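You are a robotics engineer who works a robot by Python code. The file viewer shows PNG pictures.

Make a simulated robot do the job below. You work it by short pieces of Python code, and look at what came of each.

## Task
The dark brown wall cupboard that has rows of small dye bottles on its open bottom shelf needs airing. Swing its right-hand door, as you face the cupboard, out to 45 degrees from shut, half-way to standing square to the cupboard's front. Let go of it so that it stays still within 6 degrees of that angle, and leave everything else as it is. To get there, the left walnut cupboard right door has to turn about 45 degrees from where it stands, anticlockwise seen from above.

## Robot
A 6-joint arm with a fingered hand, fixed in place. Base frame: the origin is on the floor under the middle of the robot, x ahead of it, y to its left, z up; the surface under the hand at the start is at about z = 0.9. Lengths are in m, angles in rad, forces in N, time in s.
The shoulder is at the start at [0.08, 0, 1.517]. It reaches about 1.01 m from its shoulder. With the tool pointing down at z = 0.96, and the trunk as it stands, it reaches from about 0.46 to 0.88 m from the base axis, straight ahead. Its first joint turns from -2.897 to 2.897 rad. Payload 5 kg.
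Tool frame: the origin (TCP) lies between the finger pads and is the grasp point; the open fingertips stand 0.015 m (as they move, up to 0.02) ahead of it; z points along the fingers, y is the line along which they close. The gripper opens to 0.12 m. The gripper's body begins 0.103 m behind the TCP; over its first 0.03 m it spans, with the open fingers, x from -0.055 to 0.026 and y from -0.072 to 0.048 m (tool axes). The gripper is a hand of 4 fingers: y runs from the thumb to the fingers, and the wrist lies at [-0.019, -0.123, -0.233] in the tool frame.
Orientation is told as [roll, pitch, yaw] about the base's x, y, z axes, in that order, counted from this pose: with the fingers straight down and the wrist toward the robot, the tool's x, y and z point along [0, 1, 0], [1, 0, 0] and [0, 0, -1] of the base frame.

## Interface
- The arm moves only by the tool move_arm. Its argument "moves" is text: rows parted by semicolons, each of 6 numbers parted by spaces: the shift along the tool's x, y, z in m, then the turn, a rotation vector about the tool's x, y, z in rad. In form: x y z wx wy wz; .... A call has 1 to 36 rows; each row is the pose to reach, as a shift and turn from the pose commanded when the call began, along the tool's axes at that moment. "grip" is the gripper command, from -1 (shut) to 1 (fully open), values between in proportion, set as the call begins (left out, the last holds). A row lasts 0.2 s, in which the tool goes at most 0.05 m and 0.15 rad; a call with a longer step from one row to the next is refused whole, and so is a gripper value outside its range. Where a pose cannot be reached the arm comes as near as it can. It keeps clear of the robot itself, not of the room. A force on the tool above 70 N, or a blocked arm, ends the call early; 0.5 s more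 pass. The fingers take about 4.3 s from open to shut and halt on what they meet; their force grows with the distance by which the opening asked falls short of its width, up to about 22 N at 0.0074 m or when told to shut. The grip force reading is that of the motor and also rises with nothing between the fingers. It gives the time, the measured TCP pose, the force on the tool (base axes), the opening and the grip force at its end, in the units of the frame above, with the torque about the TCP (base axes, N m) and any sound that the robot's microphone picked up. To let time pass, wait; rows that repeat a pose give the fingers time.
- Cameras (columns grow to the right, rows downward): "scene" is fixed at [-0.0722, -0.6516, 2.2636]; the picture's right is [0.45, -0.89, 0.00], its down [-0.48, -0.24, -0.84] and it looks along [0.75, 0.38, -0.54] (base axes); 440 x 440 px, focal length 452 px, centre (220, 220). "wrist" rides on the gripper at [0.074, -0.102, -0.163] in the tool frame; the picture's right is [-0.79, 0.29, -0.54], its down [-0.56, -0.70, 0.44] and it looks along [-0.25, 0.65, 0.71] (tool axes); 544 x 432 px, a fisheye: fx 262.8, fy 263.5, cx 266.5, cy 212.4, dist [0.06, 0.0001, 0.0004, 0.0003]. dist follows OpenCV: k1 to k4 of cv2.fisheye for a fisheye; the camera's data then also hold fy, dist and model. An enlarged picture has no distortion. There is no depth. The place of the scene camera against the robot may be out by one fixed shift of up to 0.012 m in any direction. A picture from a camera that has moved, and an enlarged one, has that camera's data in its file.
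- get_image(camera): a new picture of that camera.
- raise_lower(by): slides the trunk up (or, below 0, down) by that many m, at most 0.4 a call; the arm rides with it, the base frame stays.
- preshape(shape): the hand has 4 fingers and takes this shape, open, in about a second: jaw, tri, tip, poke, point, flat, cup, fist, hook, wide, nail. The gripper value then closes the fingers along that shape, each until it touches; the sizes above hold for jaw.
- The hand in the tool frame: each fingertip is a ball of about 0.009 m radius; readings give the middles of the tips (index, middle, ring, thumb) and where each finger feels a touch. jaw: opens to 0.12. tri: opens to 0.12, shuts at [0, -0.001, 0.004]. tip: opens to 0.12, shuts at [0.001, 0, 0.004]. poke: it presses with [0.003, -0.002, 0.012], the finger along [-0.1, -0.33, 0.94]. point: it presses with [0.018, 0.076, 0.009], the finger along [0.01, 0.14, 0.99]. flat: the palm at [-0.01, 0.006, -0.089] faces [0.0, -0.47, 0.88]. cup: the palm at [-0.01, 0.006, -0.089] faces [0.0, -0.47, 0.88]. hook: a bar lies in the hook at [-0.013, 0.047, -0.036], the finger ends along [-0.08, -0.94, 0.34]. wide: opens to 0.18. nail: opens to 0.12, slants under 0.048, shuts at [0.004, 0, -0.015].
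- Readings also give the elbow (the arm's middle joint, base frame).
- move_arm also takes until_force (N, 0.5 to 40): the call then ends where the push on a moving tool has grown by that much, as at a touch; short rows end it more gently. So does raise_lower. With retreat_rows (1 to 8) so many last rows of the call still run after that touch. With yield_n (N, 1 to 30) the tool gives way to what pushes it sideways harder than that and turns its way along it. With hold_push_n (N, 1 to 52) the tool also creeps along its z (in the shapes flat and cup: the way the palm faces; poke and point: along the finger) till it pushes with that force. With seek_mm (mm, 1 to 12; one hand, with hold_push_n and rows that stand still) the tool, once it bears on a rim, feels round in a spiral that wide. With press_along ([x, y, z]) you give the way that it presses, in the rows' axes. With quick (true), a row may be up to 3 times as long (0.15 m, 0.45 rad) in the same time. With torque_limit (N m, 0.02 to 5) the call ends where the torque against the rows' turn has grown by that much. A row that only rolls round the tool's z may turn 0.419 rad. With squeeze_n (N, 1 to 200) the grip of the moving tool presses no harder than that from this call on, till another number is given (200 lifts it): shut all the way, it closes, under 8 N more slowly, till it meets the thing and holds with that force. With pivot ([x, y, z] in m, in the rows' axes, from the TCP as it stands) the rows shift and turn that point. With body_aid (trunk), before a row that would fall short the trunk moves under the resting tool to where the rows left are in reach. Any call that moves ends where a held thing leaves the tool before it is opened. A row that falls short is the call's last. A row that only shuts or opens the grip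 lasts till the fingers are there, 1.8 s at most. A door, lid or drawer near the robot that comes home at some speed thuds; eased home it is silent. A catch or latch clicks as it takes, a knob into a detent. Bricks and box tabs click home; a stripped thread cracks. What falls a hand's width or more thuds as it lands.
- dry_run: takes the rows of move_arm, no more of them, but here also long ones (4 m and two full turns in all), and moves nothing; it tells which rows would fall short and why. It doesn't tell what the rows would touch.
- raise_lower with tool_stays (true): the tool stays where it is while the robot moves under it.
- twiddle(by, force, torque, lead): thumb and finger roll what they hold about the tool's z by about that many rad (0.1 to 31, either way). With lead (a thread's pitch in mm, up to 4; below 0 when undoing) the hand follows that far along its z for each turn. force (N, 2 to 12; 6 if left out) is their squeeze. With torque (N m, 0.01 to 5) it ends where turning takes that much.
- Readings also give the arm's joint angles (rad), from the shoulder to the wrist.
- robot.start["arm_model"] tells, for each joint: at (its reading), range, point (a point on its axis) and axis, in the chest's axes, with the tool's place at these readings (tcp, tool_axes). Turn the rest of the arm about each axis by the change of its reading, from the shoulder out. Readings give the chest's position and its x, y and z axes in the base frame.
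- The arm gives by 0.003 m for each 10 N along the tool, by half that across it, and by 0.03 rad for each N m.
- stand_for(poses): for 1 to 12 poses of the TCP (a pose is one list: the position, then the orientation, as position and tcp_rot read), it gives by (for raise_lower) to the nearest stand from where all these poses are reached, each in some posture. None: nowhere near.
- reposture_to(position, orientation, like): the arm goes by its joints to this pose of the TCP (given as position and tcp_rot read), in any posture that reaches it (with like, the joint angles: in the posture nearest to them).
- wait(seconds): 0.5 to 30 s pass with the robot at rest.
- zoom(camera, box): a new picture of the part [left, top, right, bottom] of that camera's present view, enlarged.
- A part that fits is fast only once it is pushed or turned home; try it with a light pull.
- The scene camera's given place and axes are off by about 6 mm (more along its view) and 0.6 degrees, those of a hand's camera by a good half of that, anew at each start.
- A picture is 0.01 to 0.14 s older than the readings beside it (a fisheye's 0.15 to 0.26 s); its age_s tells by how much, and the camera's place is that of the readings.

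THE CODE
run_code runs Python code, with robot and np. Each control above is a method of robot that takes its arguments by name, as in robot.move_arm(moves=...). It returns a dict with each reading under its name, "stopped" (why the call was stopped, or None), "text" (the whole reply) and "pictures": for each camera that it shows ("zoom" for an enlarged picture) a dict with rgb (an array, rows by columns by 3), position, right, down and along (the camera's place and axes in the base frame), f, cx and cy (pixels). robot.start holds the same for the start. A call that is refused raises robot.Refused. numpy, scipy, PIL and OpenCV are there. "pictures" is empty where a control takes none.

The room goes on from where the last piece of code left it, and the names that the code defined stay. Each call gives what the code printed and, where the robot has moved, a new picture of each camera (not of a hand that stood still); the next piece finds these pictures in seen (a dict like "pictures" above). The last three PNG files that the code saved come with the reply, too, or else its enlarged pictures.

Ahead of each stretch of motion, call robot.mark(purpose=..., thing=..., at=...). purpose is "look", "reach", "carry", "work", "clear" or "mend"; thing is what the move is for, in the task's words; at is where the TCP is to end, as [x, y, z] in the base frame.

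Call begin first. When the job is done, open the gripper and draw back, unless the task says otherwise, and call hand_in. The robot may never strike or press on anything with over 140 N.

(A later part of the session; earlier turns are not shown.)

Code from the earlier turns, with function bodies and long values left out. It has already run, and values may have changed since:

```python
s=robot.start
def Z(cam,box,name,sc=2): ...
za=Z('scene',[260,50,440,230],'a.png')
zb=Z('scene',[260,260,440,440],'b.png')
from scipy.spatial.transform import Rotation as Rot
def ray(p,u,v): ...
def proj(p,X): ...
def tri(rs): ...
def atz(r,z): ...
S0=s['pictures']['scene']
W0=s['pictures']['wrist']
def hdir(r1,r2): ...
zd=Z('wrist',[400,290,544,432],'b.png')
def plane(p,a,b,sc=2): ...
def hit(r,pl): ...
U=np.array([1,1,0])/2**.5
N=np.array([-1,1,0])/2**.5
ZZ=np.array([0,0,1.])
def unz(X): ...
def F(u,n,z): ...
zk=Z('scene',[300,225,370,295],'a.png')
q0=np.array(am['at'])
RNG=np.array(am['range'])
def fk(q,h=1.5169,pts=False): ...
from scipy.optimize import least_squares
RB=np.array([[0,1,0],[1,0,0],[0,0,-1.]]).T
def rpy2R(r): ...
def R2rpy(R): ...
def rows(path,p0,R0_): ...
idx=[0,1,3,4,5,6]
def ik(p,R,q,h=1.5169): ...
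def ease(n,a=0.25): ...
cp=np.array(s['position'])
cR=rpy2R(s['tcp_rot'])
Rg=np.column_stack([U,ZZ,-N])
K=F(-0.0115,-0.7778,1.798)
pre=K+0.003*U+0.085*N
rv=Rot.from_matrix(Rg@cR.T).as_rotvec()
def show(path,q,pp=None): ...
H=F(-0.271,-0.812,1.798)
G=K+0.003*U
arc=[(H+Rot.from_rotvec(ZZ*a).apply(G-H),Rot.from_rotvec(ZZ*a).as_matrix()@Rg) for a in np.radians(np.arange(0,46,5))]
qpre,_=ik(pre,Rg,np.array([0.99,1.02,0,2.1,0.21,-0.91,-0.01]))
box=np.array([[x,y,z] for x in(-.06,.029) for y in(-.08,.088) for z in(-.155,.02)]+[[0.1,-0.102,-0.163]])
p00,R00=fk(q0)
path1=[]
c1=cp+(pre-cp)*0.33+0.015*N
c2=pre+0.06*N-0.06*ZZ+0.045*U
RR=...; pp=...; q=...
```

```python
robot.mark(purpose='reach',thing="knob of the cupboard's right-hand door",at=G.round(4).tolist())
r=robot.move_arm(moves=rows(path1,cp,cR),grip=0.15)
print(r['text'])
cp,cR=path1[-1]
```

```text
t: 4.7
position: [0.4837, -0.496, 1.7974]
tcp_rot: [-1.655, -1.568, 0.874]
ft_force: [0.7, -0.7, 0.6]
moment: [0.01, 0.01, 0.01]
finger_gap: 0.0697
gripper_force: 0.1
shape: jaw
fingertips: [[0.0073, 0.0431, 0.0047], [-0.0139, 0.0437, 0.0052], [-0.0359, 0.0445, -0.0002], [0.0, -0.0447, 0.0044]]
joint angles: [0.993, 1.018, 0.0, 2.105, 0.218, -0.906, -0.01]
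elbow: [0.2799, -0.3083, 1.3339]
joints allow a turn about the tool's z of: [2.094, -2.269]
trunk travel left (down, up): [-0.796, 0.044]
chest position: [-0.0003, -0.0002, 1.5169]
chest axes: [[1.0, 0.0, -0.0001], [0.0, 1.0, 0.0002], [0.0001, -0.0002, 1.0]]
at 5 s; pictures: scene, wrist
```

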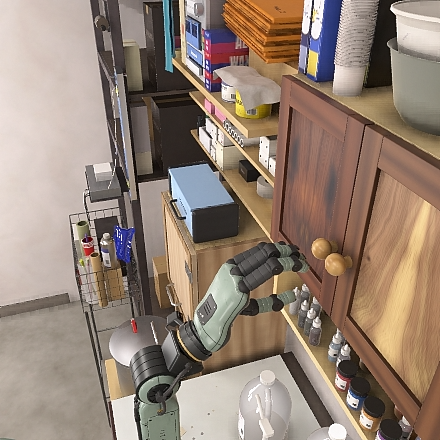

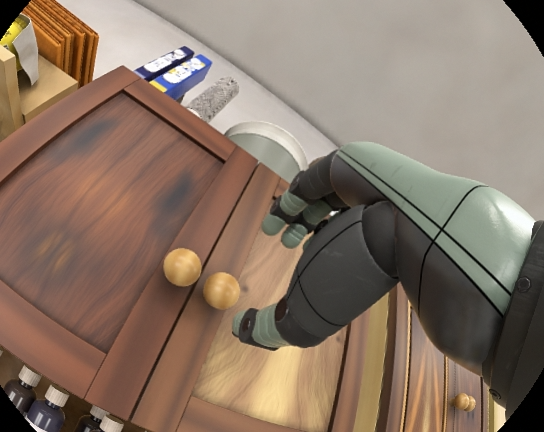

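```python
W1=seen['wrist'];S1=seen['scene'];r1=r
w1a=Z('wrist',[150,230,270,350],'a.png')
w1b=Z('wrist',[280,272,440,432],'b.png')
s1a=Z('scene',[260,225,360,325],'c.png')
print(proj(W1,K),2*proj(w1a,K))
for t in r['fingertips']:
    X=np.array(r['position'])+rpy2R(r['tcp_rot'])@np.array(t);print(2*proj(s1a,X),2*proj(w1a,X),proj(W1,X))
```

```text
a.png {'position': array([ 0.4215, -0.3291,  1.6969]), 'right': array([-0.9398, -0.1773,  0.2919]), 'down': array([-0.0822, -0.7123, -0.6971]), 'along': array([ 0.3316, -0.6792,  0.6548]), 'f': 1019.1, 'cx': 524.1, 'cy': -68.1, 'age_s': 0.17} (544, 544, 3)
b.png {'position': array([ 0.4215, -0.3291,  1.6969]), 'right': array([-0.9398, -0.1773,  0.2919]), 'down': array([-0.0822, -0.7123, -0.6971]), 'along': array([ 0.3316, -0.6792,  0.6548]), 'f': 545.8, 'cx': -7.6, 'cy': -125.4, 'age_s': 0.17} (544, 544, 3)
c.png {'position': array([-0.0722, -0.6516,  2.2636]), 'right': array([ 0.4487, -0.8937,  0.    ]), 'down': array([-0.4818, -0.2419, -0.8423]), 'along': array([ 0.7527,  0.3779, -0.5391]), 'f': 1986.8, 'cx': -176.0, 'cy': -22.0, 'age_s': 0.109} (440, 440, 3)
[224.7273 293.0232] [713.2965 508.4616]
[275.131  214.3409] [1089.5728  -33.4031] [271.8302 225.6789]
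[331.9211 278.9437] [1232.2703   65.2906] [290.1183 238.3224]
[362.7682 355.5292] [1406.3666  144.1006] [312.0681 248.1565]
[252.1169 610.5718] [873.7041 766.0861] [245.1353 323.1669]
at 5 s; pictures: a.png, b.png, c.png
```

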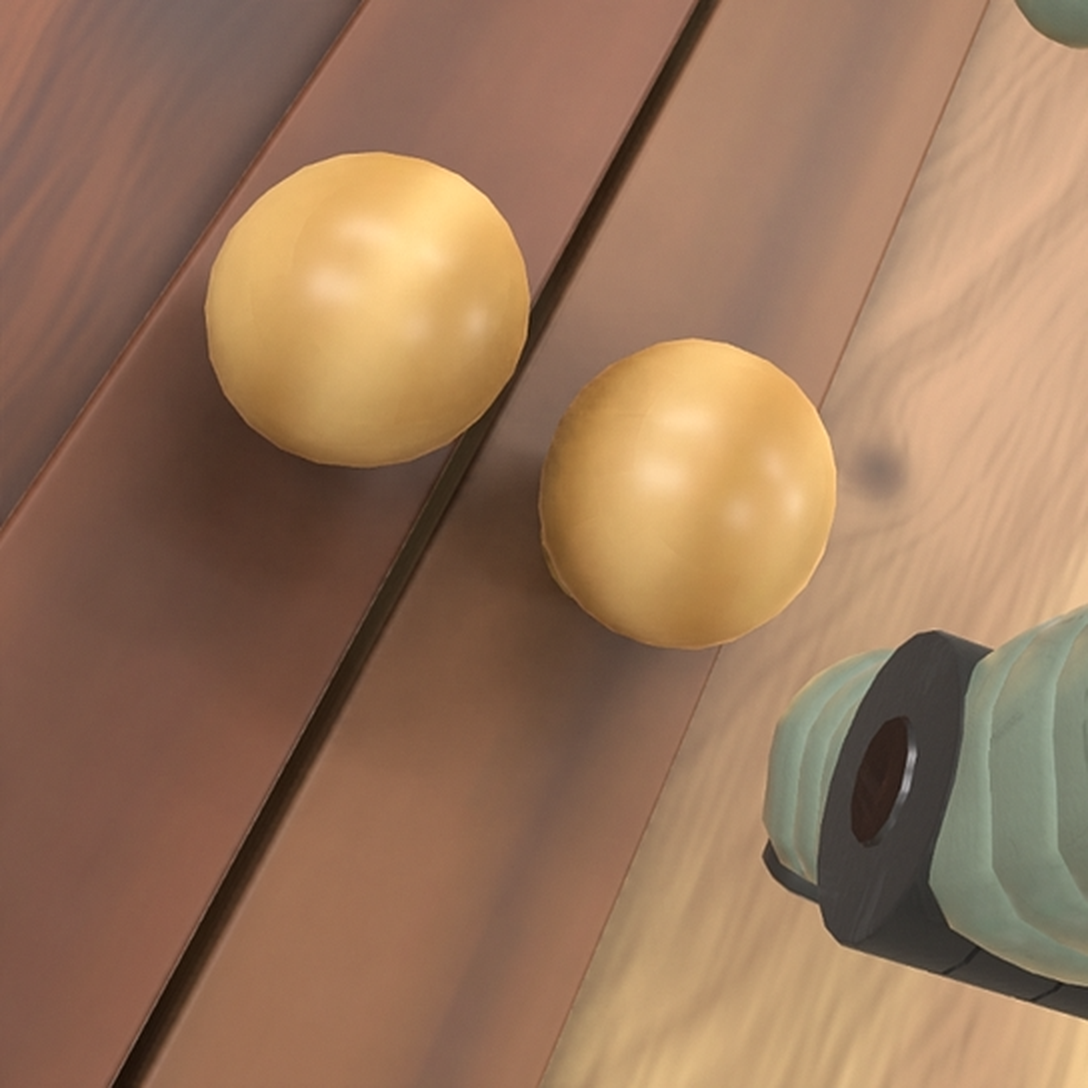

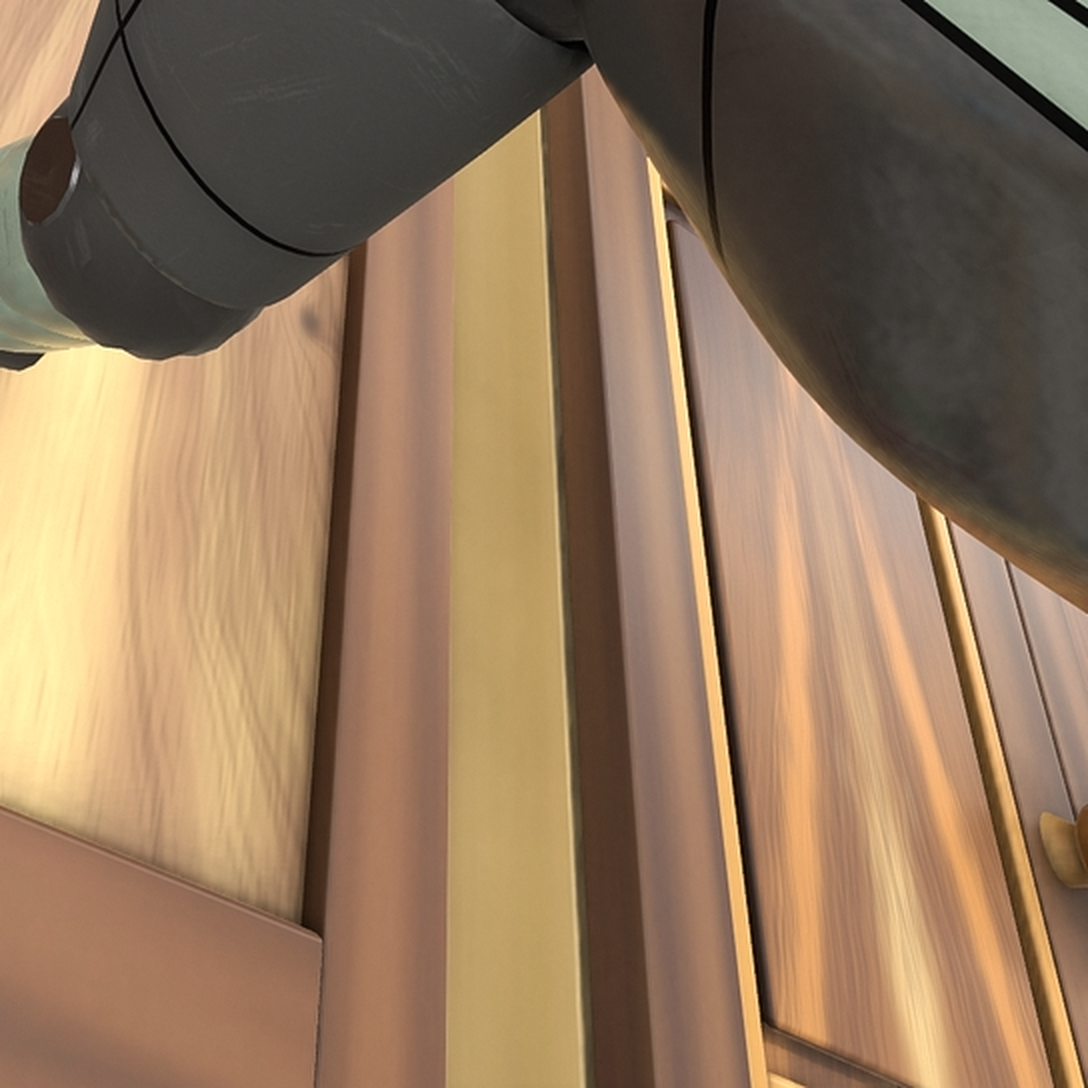

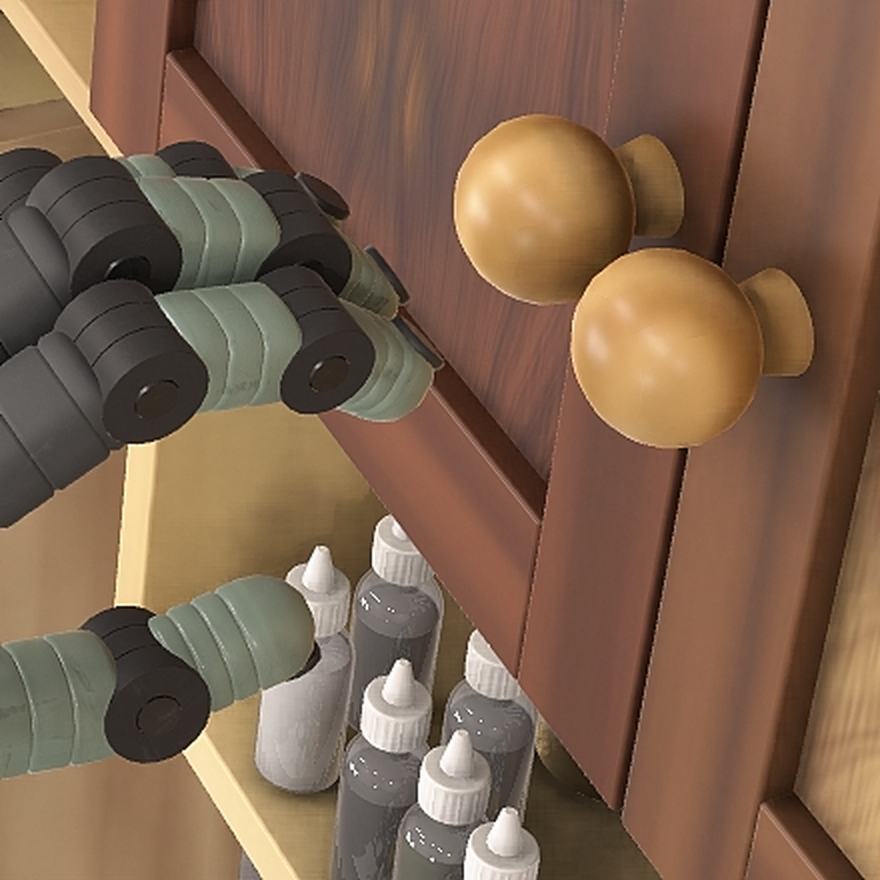

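```python
off=-(8.5/1986.8*0.75)*(S0['right']+S0['down'])
def sray(p,u,v): o,d=ray(p,u,v);return o+off,d
K1,e=tri([sray(zk,225,248.5),ray(w1a,688/2,493/2)]);print('R knob',K1,unz(K1),e)
KL,e=tri([sray(zk,275/2,299/2),ray(w1a,367/2,309/2)]);print('L knob',unz(KL),e)
o,d1=ray(w1a,539/2,497/2);_,d2=ray(w1a,837/2,490/2);print('diam',np.arccos(d1@d2)*np.linalg.norm(K1-o))
for nm,a,b in [('Ltop',sray(za,54,62.5),ray(W1,122.5,66)),('midtop',sray(za,258,184),ray(W1,259,162)),('midbot',sray(zb,345/2,279/2),ray(W1,129,421))]:
    X,e=tri([a,b]);print(nm,unz(X),e)
X=hit(sray(zk,533/2,370/2),plane(w1a,(722,0),(135,1088)));print('door edge',unz(X))
nf=unz(X)[1];pf=(F(0,nf,0),N)
for nm,pt in [('hinge edge',(453,200)),('hinge edge',(446,1080)),('stile in',(322,940)),('next cupboard door edge',(650,1080))]:
    print(nm,unz(hit(ray(w1b,pt[0]/2,pt[1]/2),pf)))
print('panel corner',[unz(x) if i==0 else x for i,x in enumerate(tri([sray(zb,783/2,737/2),ray(w1b,161,470)]))])
print('base',unz(hit(sray(zk,617/2,230),pf)))
```

```text
R knob [ 0.5445 -0.5544  1.7981] [-0.007  -0.777   1.7981] [np.float64(0.0005066369958285381), np.float64(0.0005066369958286863)]
L knob [ 0.0398 -0.7771  1.7979] [np.float64(0.0005932658841763036), np.float64(0.0005932658841760485)]
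diam 0.037378781307348154
Ltop [ 0.2986 -0.8044  2.0285] [np.float64(0.002080575017480725), np.float64(0.002080575017480485)]
midtop [ 0.0171 -0.8041  2.0291] [np.float64(0.0005754863148900693), np.float64(0.0005754863148904046)]
midbot [ 0.016  -0.8027  1.6474] [np.float64(0.0009276098337553161), np.float64(0.0009276098337551168)]
door edge [ 0.0143 -0.8021  1.7985]
hinge edge [-0.2667 -0.8021  1.897 ]
hinge edge [-0.2678 -0.8021  1.678 ]
stile in [-0.224  -0.8021  1.6928]
next cupboard door edge [-0.347  -0.8021  1.6919]
panel corner [array([-0.2241, -0.8016,  1.6925]), [np.float64(0.0005970741768581999), np.float64(0.0005970741768583306)]]
base [-0.0068 -0.8021  1.7986]
at 5 s; pictures: none, as the robot has not moved
```

```python
K=K1.copy();G=K+0.003*U+0.001*N
robot.mark(purpose='reach',thing="knob of the cupboard's right-hand door",at=G.round(4).tolist())
path=[(cp+(G-cp)*t,Rg) for t in ease(7,0.4)]
r=robot.move_arm(moves=rows(path,cp,cR),grip=-0.08);print(r['text']);cp,cR=path[-1]
if r['stopped'] is None and np.linalg.norm(r['ft_force'])<4:
    r=robot.move_arm(moves='0 0 0 0 0 0',grip=-1);print(r['text'])
print(unz(np.array(r['position'])))
```

```text
t: 6.6
position: [0.5473, -0.5496, 1.7989]
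tcp_rot: [-1.759, -1.567, 0.977]
ft_force: [-0.3, 0.7, -1.1]
moment: [0.0, -0.01, 0.01]
finger_gap: 0.0553
gripper_force: 0.1
shape: jaw
fingertips: [[0.0072, 0.0364, 0.0052], [-0.0143, 0.036, 0.0049], [-0.0351, 0.0364, 0.0001], [-0.0004, -0.0373, 0.0033]]
joint angles: [0.949, 1.068, 0.0, 1.838, 0.215, -0.691, -0.068]
elbow: [0.3015, -0.3044, 1.3559]
joints allow a turn about the tool's z of: [2.618, -2.618]
trunk travel left (down, up): [-0.796, 0.044]
chest position: [-0.0004, -0.0001, 1.5169]
chest axes: [[1.0, 0.0, -0.0001], [0.0, 1.0, 0.0001], [0.0001, -0.0001, 1.0]]
t: 8.5
position: [0.5488, -0.5522, 1.7972]
tcp_rot: [-1.393, -1.567, 0.612]
ft_force: [3.0, -2.0, -0.1]
mean force: [0.47, -0.24, 0.01]
moment: [-0.05, -0.06, -0.01]
finger_gap: 0.0268
gripper_force: 21.7
shape: jaw
fingertips: [[0.0074, 0.0202, 0.0041], [-0.0145, 0.0211, 0.0041], [-0.0348, 0.0162, 0.0004], [0.0009, -0.0227, 0.0028]]
touch: [[0.0065, 0.0146, 0.0021], [-0.0113, 0.0154, 0.0023], -, [0.0006, -0.0173, 0.0]]
joint angles: [0.948, 1.066, 0.0, 1.833, 0.215, -0.688, -0.07]
elbow: [0.3015, -0.3044, 1.3559]
joints allow a turn about the tool's z of: [2.618, -2.618]
trunk travel left (down, up): [-0.796, 0.044]
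chest position: [0.0015, -0.0011, 1.517]
chest axes: [[1.0, 0.0001, -0.0009], [-0.0001, 1.0, 0.0007], [0.0009, -0.0007, 1.0]]
[-0.0024 -0.7785  1.7972]
at 8 s; pictures: scene, wrist
```

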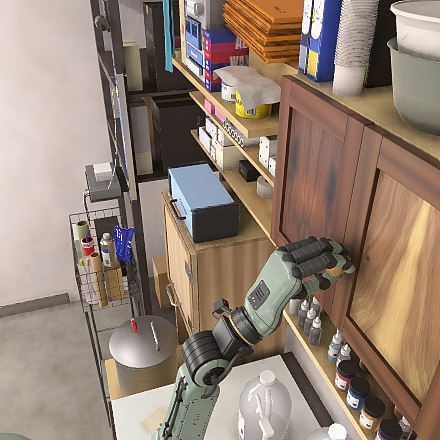

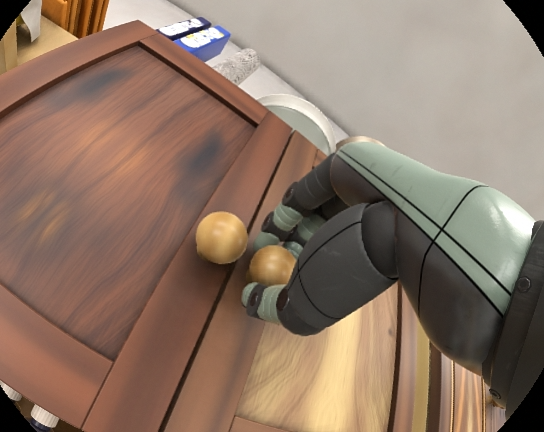

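```python
H=F(-0.265,-0.811,K[2])
def arcpose(a,H,G_=None):
    Rz=Rot.from_rotvec(ZZ*np.radians(a));return H+Rz.apply(G-H),Rz.as_matrix()@Rg
robot.mark(purpose='work',thing="cupboard's right-hand door",at=arcpose(45,H)[0].round(4).tolist())
path=[arcpose(22*t,H) for t in ease(11,0.35)]
r=robot.move_arm(moves=rows(path,cp,cR));print(r['text']);cp,cR=path[-1]
print('cmd',unz(cp),'meas',unz(np.array(r['position'])),'F tool',cR.T@np.array(r['ft_force']))
s2=Z('scene',[260,60,440,240],'a.png')
s2b=Z('scene',[240,240,440,440],'b.png')
```

```text
t: 11.1
position: [0.4577, -0.5019, 1.7983]
tcp_rot: [-1.411, -1.567, 1.013]
ft_force: [1.9, 5.4, -0.4]
moment: [0.0, -0.01, 0.14]
finger_gap: 0.0212
gripper_force: 22.0
shape: jaw
fingertips: [[0.0081, 0.0138, 0.005], [-0.0133, 0.0166, 0.0048], [-0.0352, 0.013, -0.0005], [0.0012, -0.0201, 0.0021]]
touch: [[0.0075, 0.0126, 0.0051], [-0.0116, 0.0131, 0.0015], -, [0.0009, -0.0165, -0.0007]]
joint angles: [1.225, 1.04, 0.0, 1.955, 0.925, -0.833, -0.152]
elbow: [0.2041, -0.3487, 1.3457]
joints allow a turn about the tool's z of: [1.92, -2.443]
trunk travel left (down, up): [-0.796, 0.044]
chest position: [0.0009, 0.0006, 1.5182]
chest axes: [[1.0, 0.0001, -0.0008], [-0.0001, 1.0, -0.0006], [0.0008, 0.0006, 1.0]]
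cmd [-0.0361 -0.6808  1.7981] meas [-0.0313 -0.6785  1.7983] F tool [ 5.7131 -0.4    -0.361 ]
a.png {'position': array([-0.0722, -0.6516,  2.2636]), 'right': array([ 0.4487, -0.8937,  0.    ]), 'down': array([-0.4818, -0.2419, -0.8423]), 'along': array([ 0.7527,  0.3779, -0.5391]), 'f': 1103.8, 'cx': -97.8, 'cy': 391.1, 'age_s': 0.091} (440, 440, 3)
b.png {'position': array([-0.0722, -0.6516,  2.2636]), 'right': array([ 0.4487, -0.8937,  0.    ]), 'down': array([-0.4818, -0.2419, -0.8423]), 'along': array([ 0.7527,  0.3779, -0.5391]), 'f': 993.4, 'cx': -44.0, 'cy': -44.0, 'age_s': 0.091} (440, 440, 3)
at 11 s; pictures: scene, wrist, a.png, b.png
```

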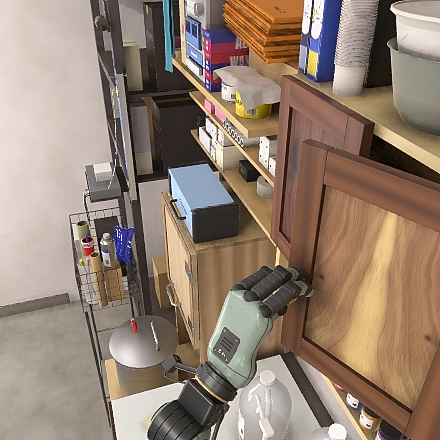

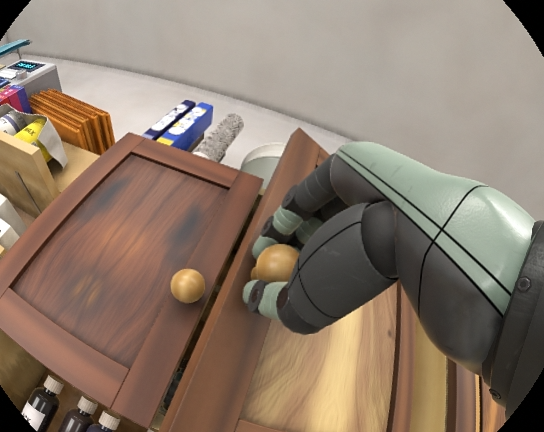

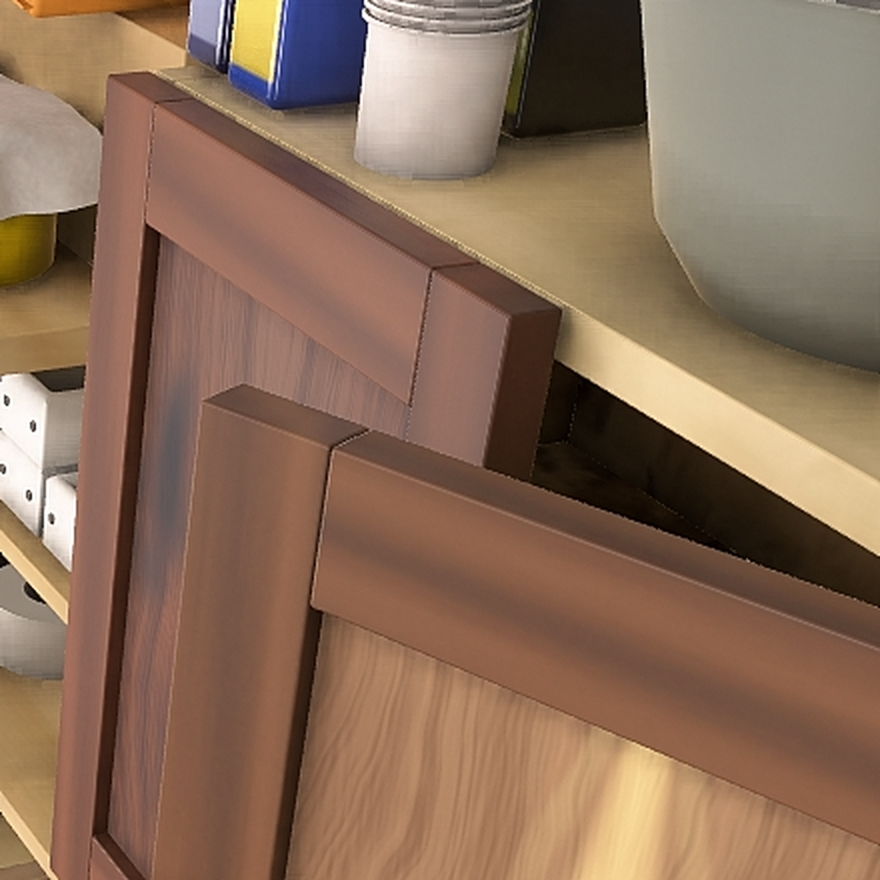

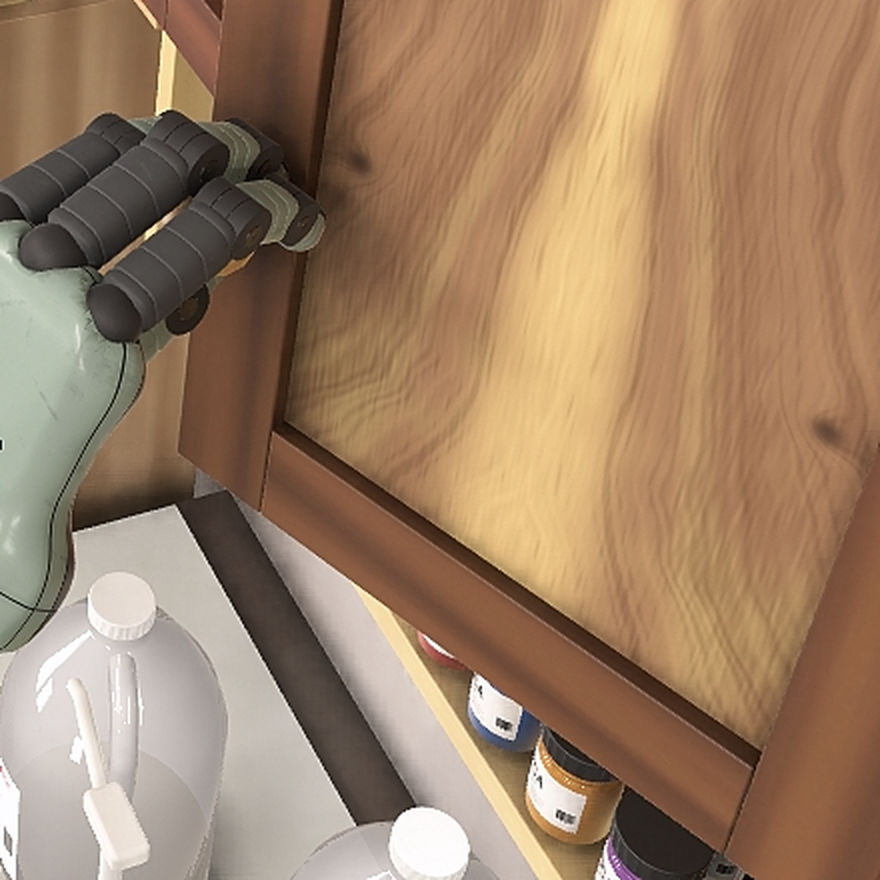

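```python
zt=2.0288
print('top dir',hdir(ray(s2,204/2,402/2),ray(s2,440,651/2))[1])
print('bot dir',hdir(ray(s2b,178/2,451/2),ray(s2b,724/2,850/2))[1])
a0=unz(atz(sray(za,259,185),zt));a1=unz(atz(sray(s2,102,201),zt));print(a0,a1)
b0=unz(atz(sray(zb,748/2,845/2),1.648));b1=unz(atz(sray(s2b,362,425),1.648));print(b0,b1)
c0=unz(atz(sray(zb,346/2,281/2),1.648));c1_=unz(atz(sray(s2b,89,451/2),1.648));print(c0,c1_)
A=np.array([a0,b0,c0])[:,:2];Bm=np.array([a1,b1,c1_])[:,:2]
def f(x):
    c,s_=np.cos(x[2]),np.sin(x[2]);return ((A-x[:2])@np.array([[c,s_],[-s_,c]])+x[:2]-Bm).ravel()
so=least_squares(f,[-.26,-.8,.4]);print(so.x[:2],np.degrees(so.x[2]),so.fun)
for Hn in (F(so.x[0],so.x[1],K[2]),F(-0.267,-0.80,K[2]),F(-0.267,-0.795,K[2])):
    print(unz(Hn),unz(arcpose(22,Hn)[0]),unz(arcpose(45,Hn)[0]))
```

```text
top dir 69.18835325734028
bot dir 69.8152580462253
[ 0.0171 -0.8044  2.0288] [-0.0085 -0.6881  2.0288]
[-0.2293 -0.7974  1.648 ] [-0.2258 -0.7853  1.648 ]
[ 0.0155 -0.8028  1.648 ] [-0.011 -0.686  1.648]
[-0.2514 -0.7959] 25.898521095935767 [ 0.0023  0.0018 -0.005  -0.0023  0.0027  0.0004]
[-0.2514 -0.7959  1.7981] [-0.0295 -0.6848  1.7981] [-0.0905 -0.6069  1.7981]
[-0.267  -0.8     1.7981] [-0.0321 -0.6792  1.7981] [-0.098  -0.597   1.7981]
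[-0.267  -0.795   1.7981] [-0.0303 -0.6789  1.7981] [-0.0945 -0.5956  1.7981]
at 11 s; pictures: none, as the robot has not moved
```

```python
W2=seen['wrist'];r2=r
w2a=Z('wrist',[220,300,480,432],'a.png')
w2b=Z('wrist',[100,100,340,340],'b.png')
```

```text
a.png {'position': array([ 0.3375, -0.372 ,  1.6959]), 'right': array([-0.8055, -0.5164,  0.2907]), 'down': array([ 0.1901, -0.6898, -0.6986]), 'along': array([ 0.5612, -0.5076,  0.6538]), 'f': 351.9, 'cx': 77.9, 'cy': -28.0, 'age_s': 0.185} (544, 544, 3)
b.png {'position': array([ 0.3375, -0.372 ,  1.6959]), 'right': array([-0.8055, -0.5164,  0.2907]), 'down': array([ 0.1901, -0.6898, -0.6986]), 'along': array([ 0.5612, -0.5076,  0.6538]), 'f': 495.3, 'cx': 386.7, 'cy': 252.2, 'age_s': 0.185} (544, 544, 3)
at 11 s; pictures: a.png, b.png
```

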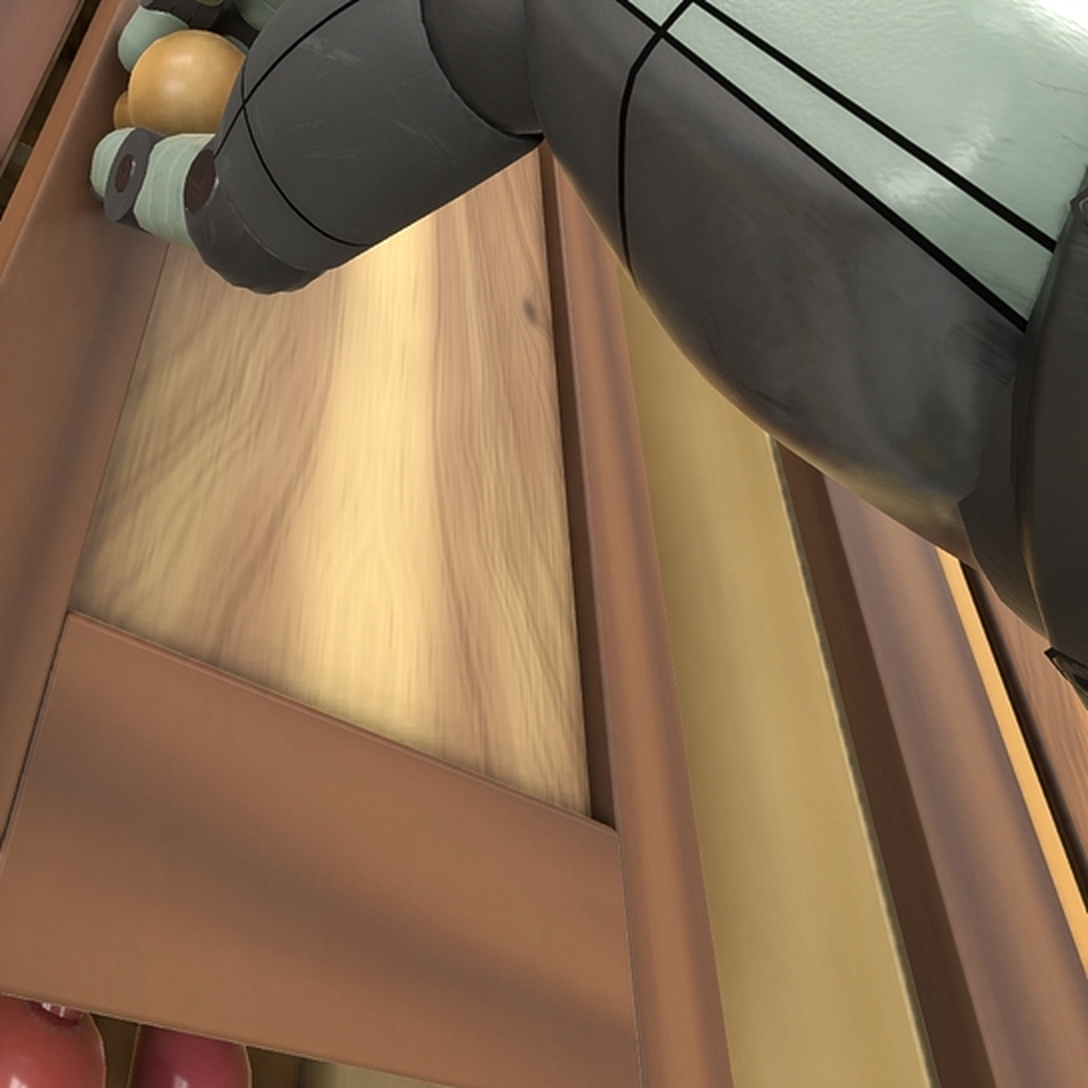

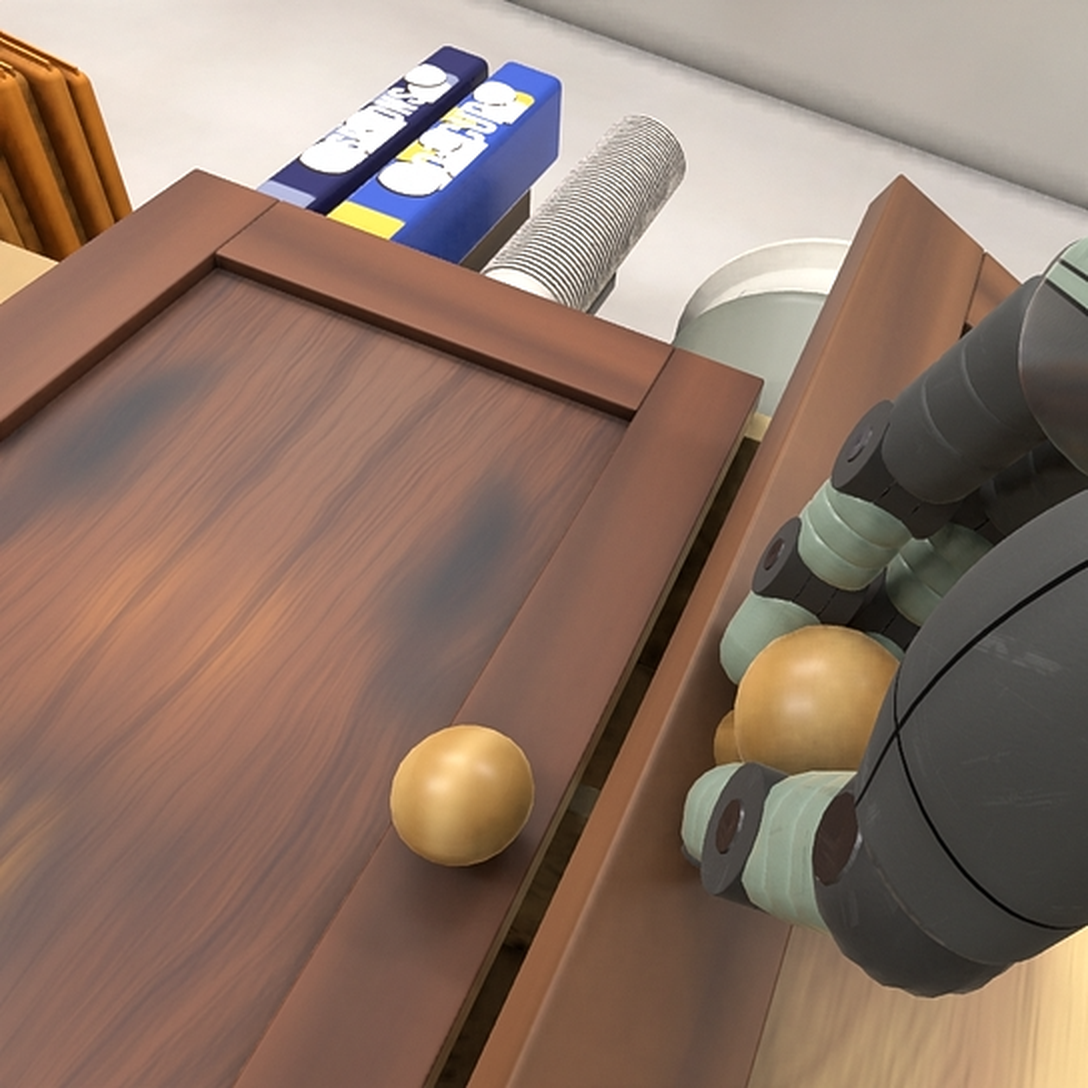

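```python
pa,e1=tri([sray(s2,102,201),ray(w2b,901/2,174/2)]);print('top corner',unz(pa),e1)
pb,e2=tri([sray(s2b,273/2,431/2),ray(w2a,69/2,613/2)]);print('panel L',unz(pb),e2)
pc,e3=tri([sray(s2b,753/2,767/2),ray(w2a,617/2,833/2)]);print('panel R',unz(pc),e3)
d=unz(pb)-unz(pc);print(np.degrees(np.arctan2(d[1],d[0])),np.linalg.norm(d))
d=unz(pa)-unz(pc);th=np.arctan2(d[1],d[0]);print(np.degrees(th))
print('left door dir',hdir(ray(w2b,197/2,169/2),ray(w2b,763/2,380/2))[1],'right door top',hdir(ray(w2b,901/2,174/2),ray(w2b,1019/2,283/2))[1])
nn=Rot.from_rotvec(ZZ*th).apply(N)
print('hinge edge',unz(hit(ray(w2a,731/2,540),(pc,nn))))
A=np.array([[0.0143,-0.803],[-0.2241,-0.8016]]);Bm=np.array([unz(pa),unz(pc)])[:,:2]
so=least_squares(f,[-.26,-.8,.4]);print(so.x[:2],np.degrees(so.x[2]),so.fun)
```

```text
top corner [-0.0108 -0.6884  2.0289] [np.float64(0.0014839508921911588), np.float64(0.0014839508921913513)]
panel L [-0.0499 -0.7046  1.6904] [np.float64(0.001958765660361532), np.float64(0.0019587656603616945)]
panel R [-0.2267 -0.7843  1.69  ] [np.float64(0.002796683717514194), np.float64(0.002796683717514092)]
24.27903328007349 0.1938857296928558
23.96684453432668
left door dir -135.01827799801077 right door top -110.42379321632188
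hinge edge [-0.2701 -0.8036  1.6511]
[-0.265  -0.8014] 24.30330807648617 [ 0.001   0.0004 -0.001  -0.0004]
at 11 s; pictures: none, as the robot has not moved
```

```python
H=F(-0.266,-0.802,K[2])
d=unz(cp)-unz(H);ph0=np.arctan2(d[1],d[0]);r0=np.hypot(d[0],d[1])
path=[]
for t in ease(12,0.4):
    a=np.radians(20.7)*t;rad=r0+(0.2645-r0)*min(1,t*3)
    path.append((H+rad*(np.cos(ph0+a)*U+np.sin(ph0+a)*N),Rot.from_rotvec(ZZ*a).as_matrix()@cR))
robot.mark(purpose='work',thing="cupboard's right-hand door",at=path[-1][0].round(4).tolist())
r=robot.move_arm(moves=rows(path,cp,cR));print(r['text']);cp,cR=path[-1]
print('cmd',unz(cp),'meas',unz(np.array(r['position'])),'F tool',cR.T@np.array(r['ft_force']))
s3=Z('scene',[220,130,440,350],'a.png')
w3=Z('wrist',[100,100,340,340],'b.png')
```

```text
t: 14.1
position: [0.3651, -0.4911, 1.7968]
tcp_rot: [2.864, -1.565, -2.899]
ft_force: [1.1, -2.2, 0.2]
moment: [0.11, -0.1, 0.1]
finger_gap: 0.0203
gripper_force: 22.1
shape: jaw
fingertips: [[0.0081, 0.0138, 0.005], [-0.014, 0.0183, 0.0049], [-0.0352, 0.013, -0.0005], [0.0014, -0.0217, 0.003]]
touch: [[0.0094, 0.0142, 0.0073], [-0.0123, 0.0131, 0.0015], -, [-0.0003, -0.0156, -0.0026]]
joint angles: [1.468, 1.073, 0.0, 1.803, 1.637, -0.911, -0.335]
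elbow: [0.1181, -0.3744, 1.3565]
joints allow a turn about the tool's z of: [1.92, -1.92]
trunk travel left (down, up): [-0.796, 0.044]
chest position: [0.0001, -0.0013, 1.5172]
chest axes: [[1.0, 0.0, -0.0003], [0.0, 1.0, 0.0009], [0.0003, -0.0009, 1.0]]
cmd [-0.0908 -0.6039  1.7981] meas [-0.0891 -0.6054  1.7968] F tool [-2.1541  0.2     1.1874]
a.png {'position': array([-0.0722, -0.6516,  2.2636]), 'right': array([ 0.4487, -0.8937,  0.    ]), 'down': array([-0.4818, -0.2419, -0.8423]), 'along': array([ 0.7527,  0.3779, -0.5391]), 'f': 903.1, 'cx': 0.0, 'cy': 180.0, 'age_s': 0.095} (440, 440, 3)
b.png {'position': array([ 0.2043, -0.4115,  1.6953]), 'right': array([-0.5706, -0.7707,  0.2836]), 'down': array([ 0.4266, -0.5732, -0.6996]), 'along': array([ 0.7018, -0.2783,  0.6558]), 'f': 495.3, 'cx': 386.7, 'cy': 252.2, 'age_s': 0.189} (544, 544, 3)
at 14 s; pictures: scene, wrist, a.png, b.png
```

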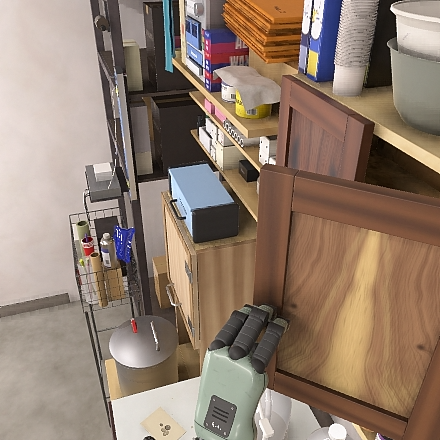

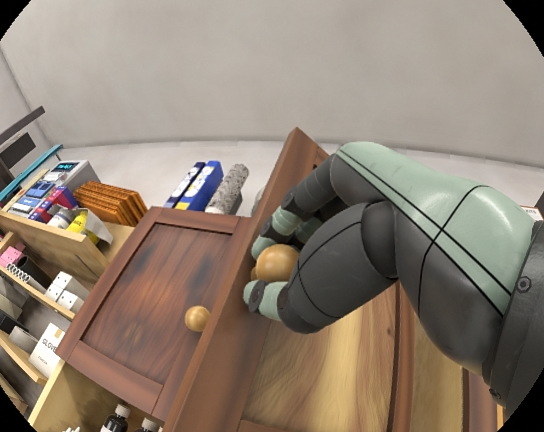

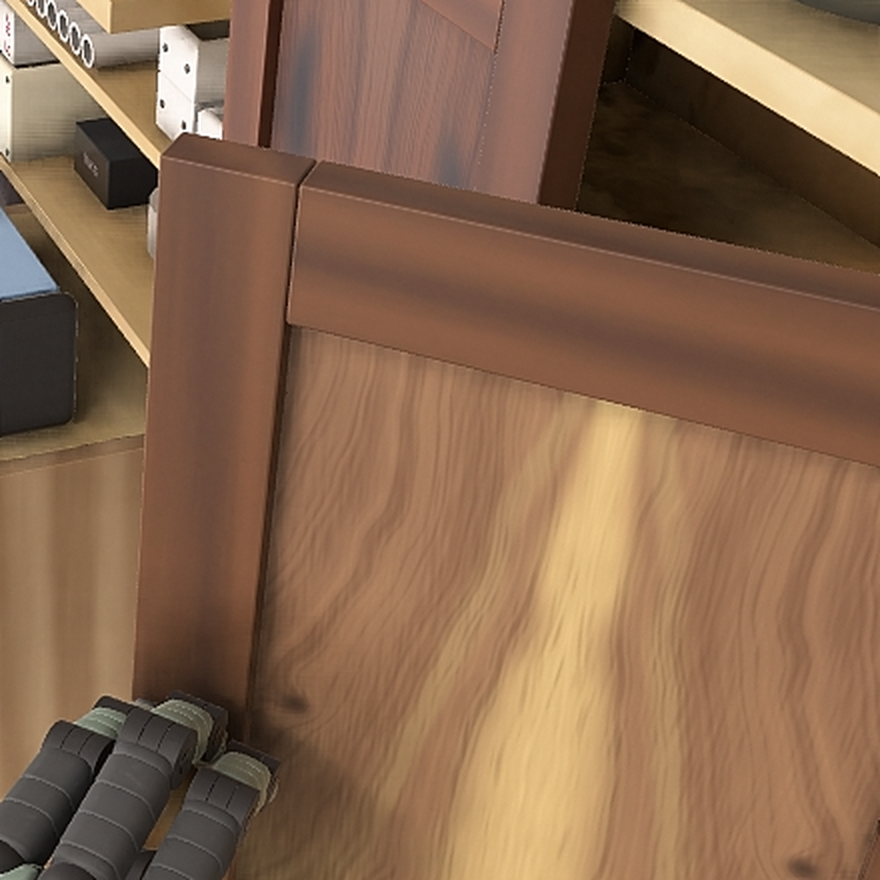

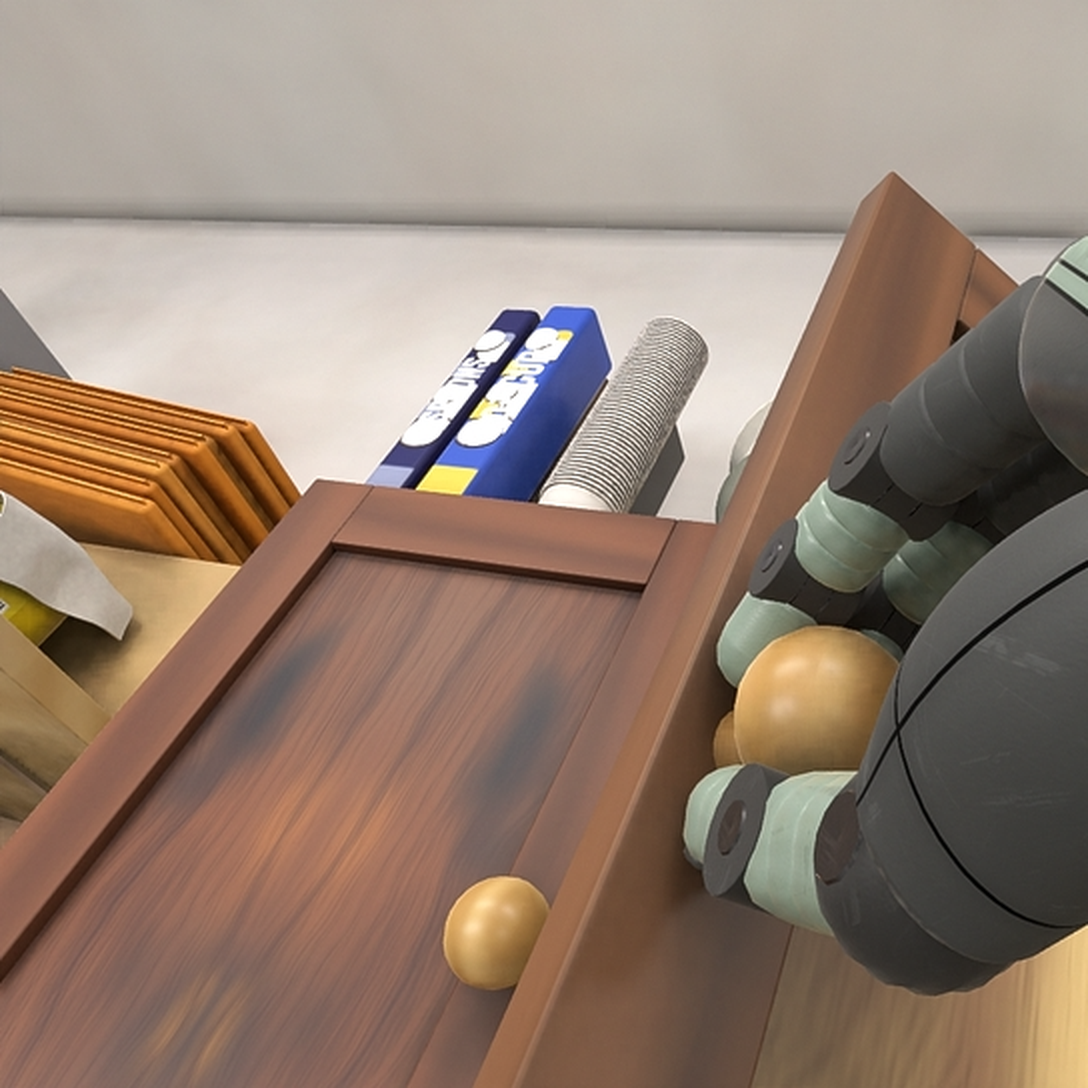

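```python
print('top dir',hdir(ray(s3,163/2,156/2),ray(s3,440,309/2))[1]-45.3)
pa,e1=tri([sray(s3,163/2,78),ray(w3,892/2,172/2)]);d=unz(pa)-unz(H);print(unz(pa),e1,np.degrees(np.arctan2(d[1],d[0])),np.hypot(d[0],d[1]))
back=cp-0.11*cR[:,2]
pathb=[(cp+(back-cp)*t,cR) for t in ease(8,0.45)]
print(robot.dry_run(moves=rows(pathb,cp,cR))['text'])
```

```text
top dir 44.84575247039518
[-0.0666 -0.6054  2.0289] [np.float64(0.000669836835133595), np.float64(0.0006698368351336362)] 44.59760659173828 0.28005282775604534
every row is in reach
fingertips at the last pose, as now bent (base frame): [[0.258, -0.478, 1.814], [0.258, -0.5, 1.817], [0.252, -0.52, 1.812], [0.257, -0.485, 1.778]]
at 14 s; pictures: scene, wrist
```

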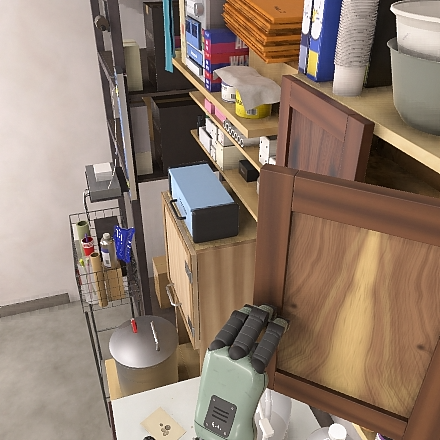

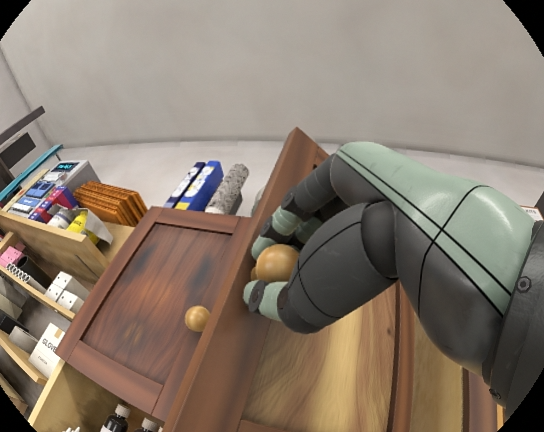

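```python
back=cp-0.11*cR[:,2]+0.04*cR[:,0]
robot.mark(purpose='clear',thing="knob of the cupboard's right-hand door",at=back.round(4).tolist())
r=robot.move_arm(moves='0 0 0 0 0 0',grip=0.0);print(r['text'])
if r['stopped'] is None and r['finger_gap']>0.05:
    pathb=[(cp-0.11*cR[:,2]*t+0.04*cR[:,0]*t*t,cR) for t in ease(10,0.45)]
    r=robot.move_arm(moves=rows(pathb,cp,cR),grip=1.0);print(r['text']);cp,cR=pathb[-1]
s4=Z('scene',[220,130,440,350],'a.png')
```

```text
t: 15.8
position: [0.364, -0.4889, 1.7981]
tcp_rot: [-1.909, -1.567, 1.866]
ft_force: [0.1, -0.3, -0.8]
mean force: [0.03, -0.66, -0.71]
moment: [0.04, -0.01, -0.01]
finger_gap: 0.0591
gripper_force: 0.1
shape: jaw
fingertips: [[0.008, 0.0386, 0.0049], [-0.014, 0.0385, 0.0049], [-0.0346, 0.039, -0.0005], [-0.0006, -0.0413, 0.0031]]
joint angles: [1.47, 1.075, 0.0, 1.805, 1.635, -0.915, -0.337]
elbow: [0.1181, -0.3744, 1.3565]
joints allow a turn about the tool's z of: [1.92, -1.92]
trunk travel left (down, up): [-0.796, 0.044]
chest position: [-0.0004, 0.0002, 1.5176]
chest axes: [[1.0, 0.0, 0.0], [0.0, 1.0, 0.0002], [0.0, -0.0002, 1.0]]
t: 18.3
position: [0.2552, -0.4463, 1.7974]
tcp_rot: [-1.886, -1.568, 1.844]
ft_force: [0.8, 0.7, 0.2]
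moment: [0.01, -0.01, 0.01]
finger_gap: 0.1149
gripper_force: 0.1
shape: jaw
fingertips: [[0.008, 0.0694, 0.0045], [-0.0141, 0.0698, 0.0041], [-0.0358, 0.0695, 0.0007], [-0.0002, -0.0701, 0.0014]]
joint angles: [1.698, 1.042, 0.0, 1.95, 1.772, -0.946, -0.19]
elbow: [0.0335, -0.369, 1.3442]
joints allow a turn about the tool's z of: [2.094, -1.92]
trunk travel left (down, up): [-0.796, 0.044]
chest position: [-0.0004, 0.0001, 1.5176]
chest axes: [[1.0, 0.0, 0.0], [0.0, 1.0, 0.0003], [0.0, -0.0003, 1.0]]
a.png {'position': array([-0.0722, -0.6516,  2.2636]), 'right': array([ 0.4487, -0.8937,  0.    ]), 'down': array([-0.4818, -0.2419, -0.8423]), 'along': array([ 0.7527,  0.3779, -0.5391]), 'f': 903.1, 'cx': 0.0, 'cy': 180.0, 'age_s': 0.109} (440, 440, 3)
at 18 s; pictures: scene, wrist, a.png
```

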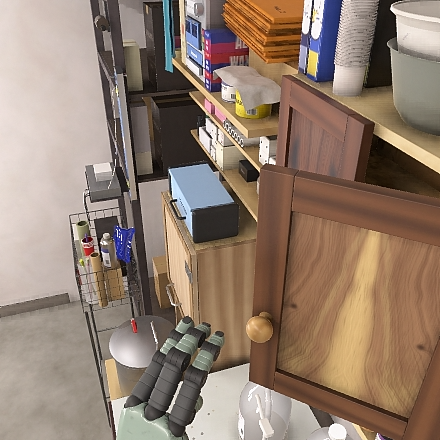

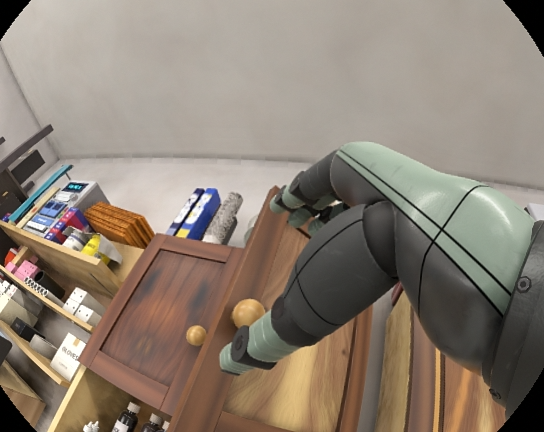

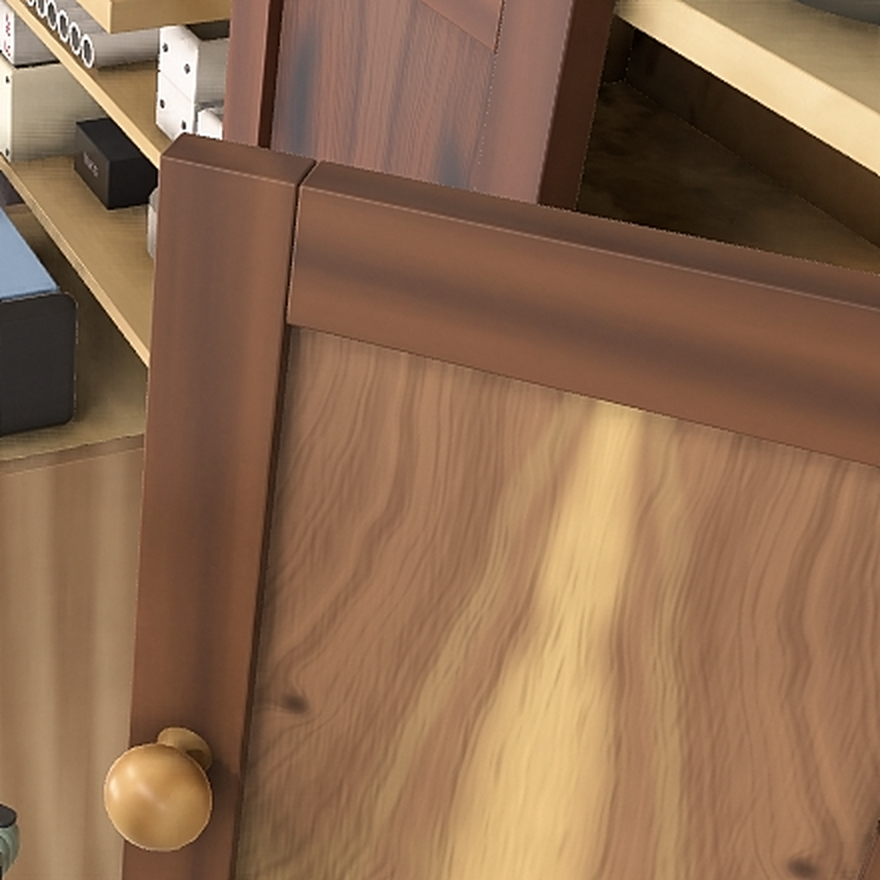

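Request:
hand_in()

```text
Handed in.
```

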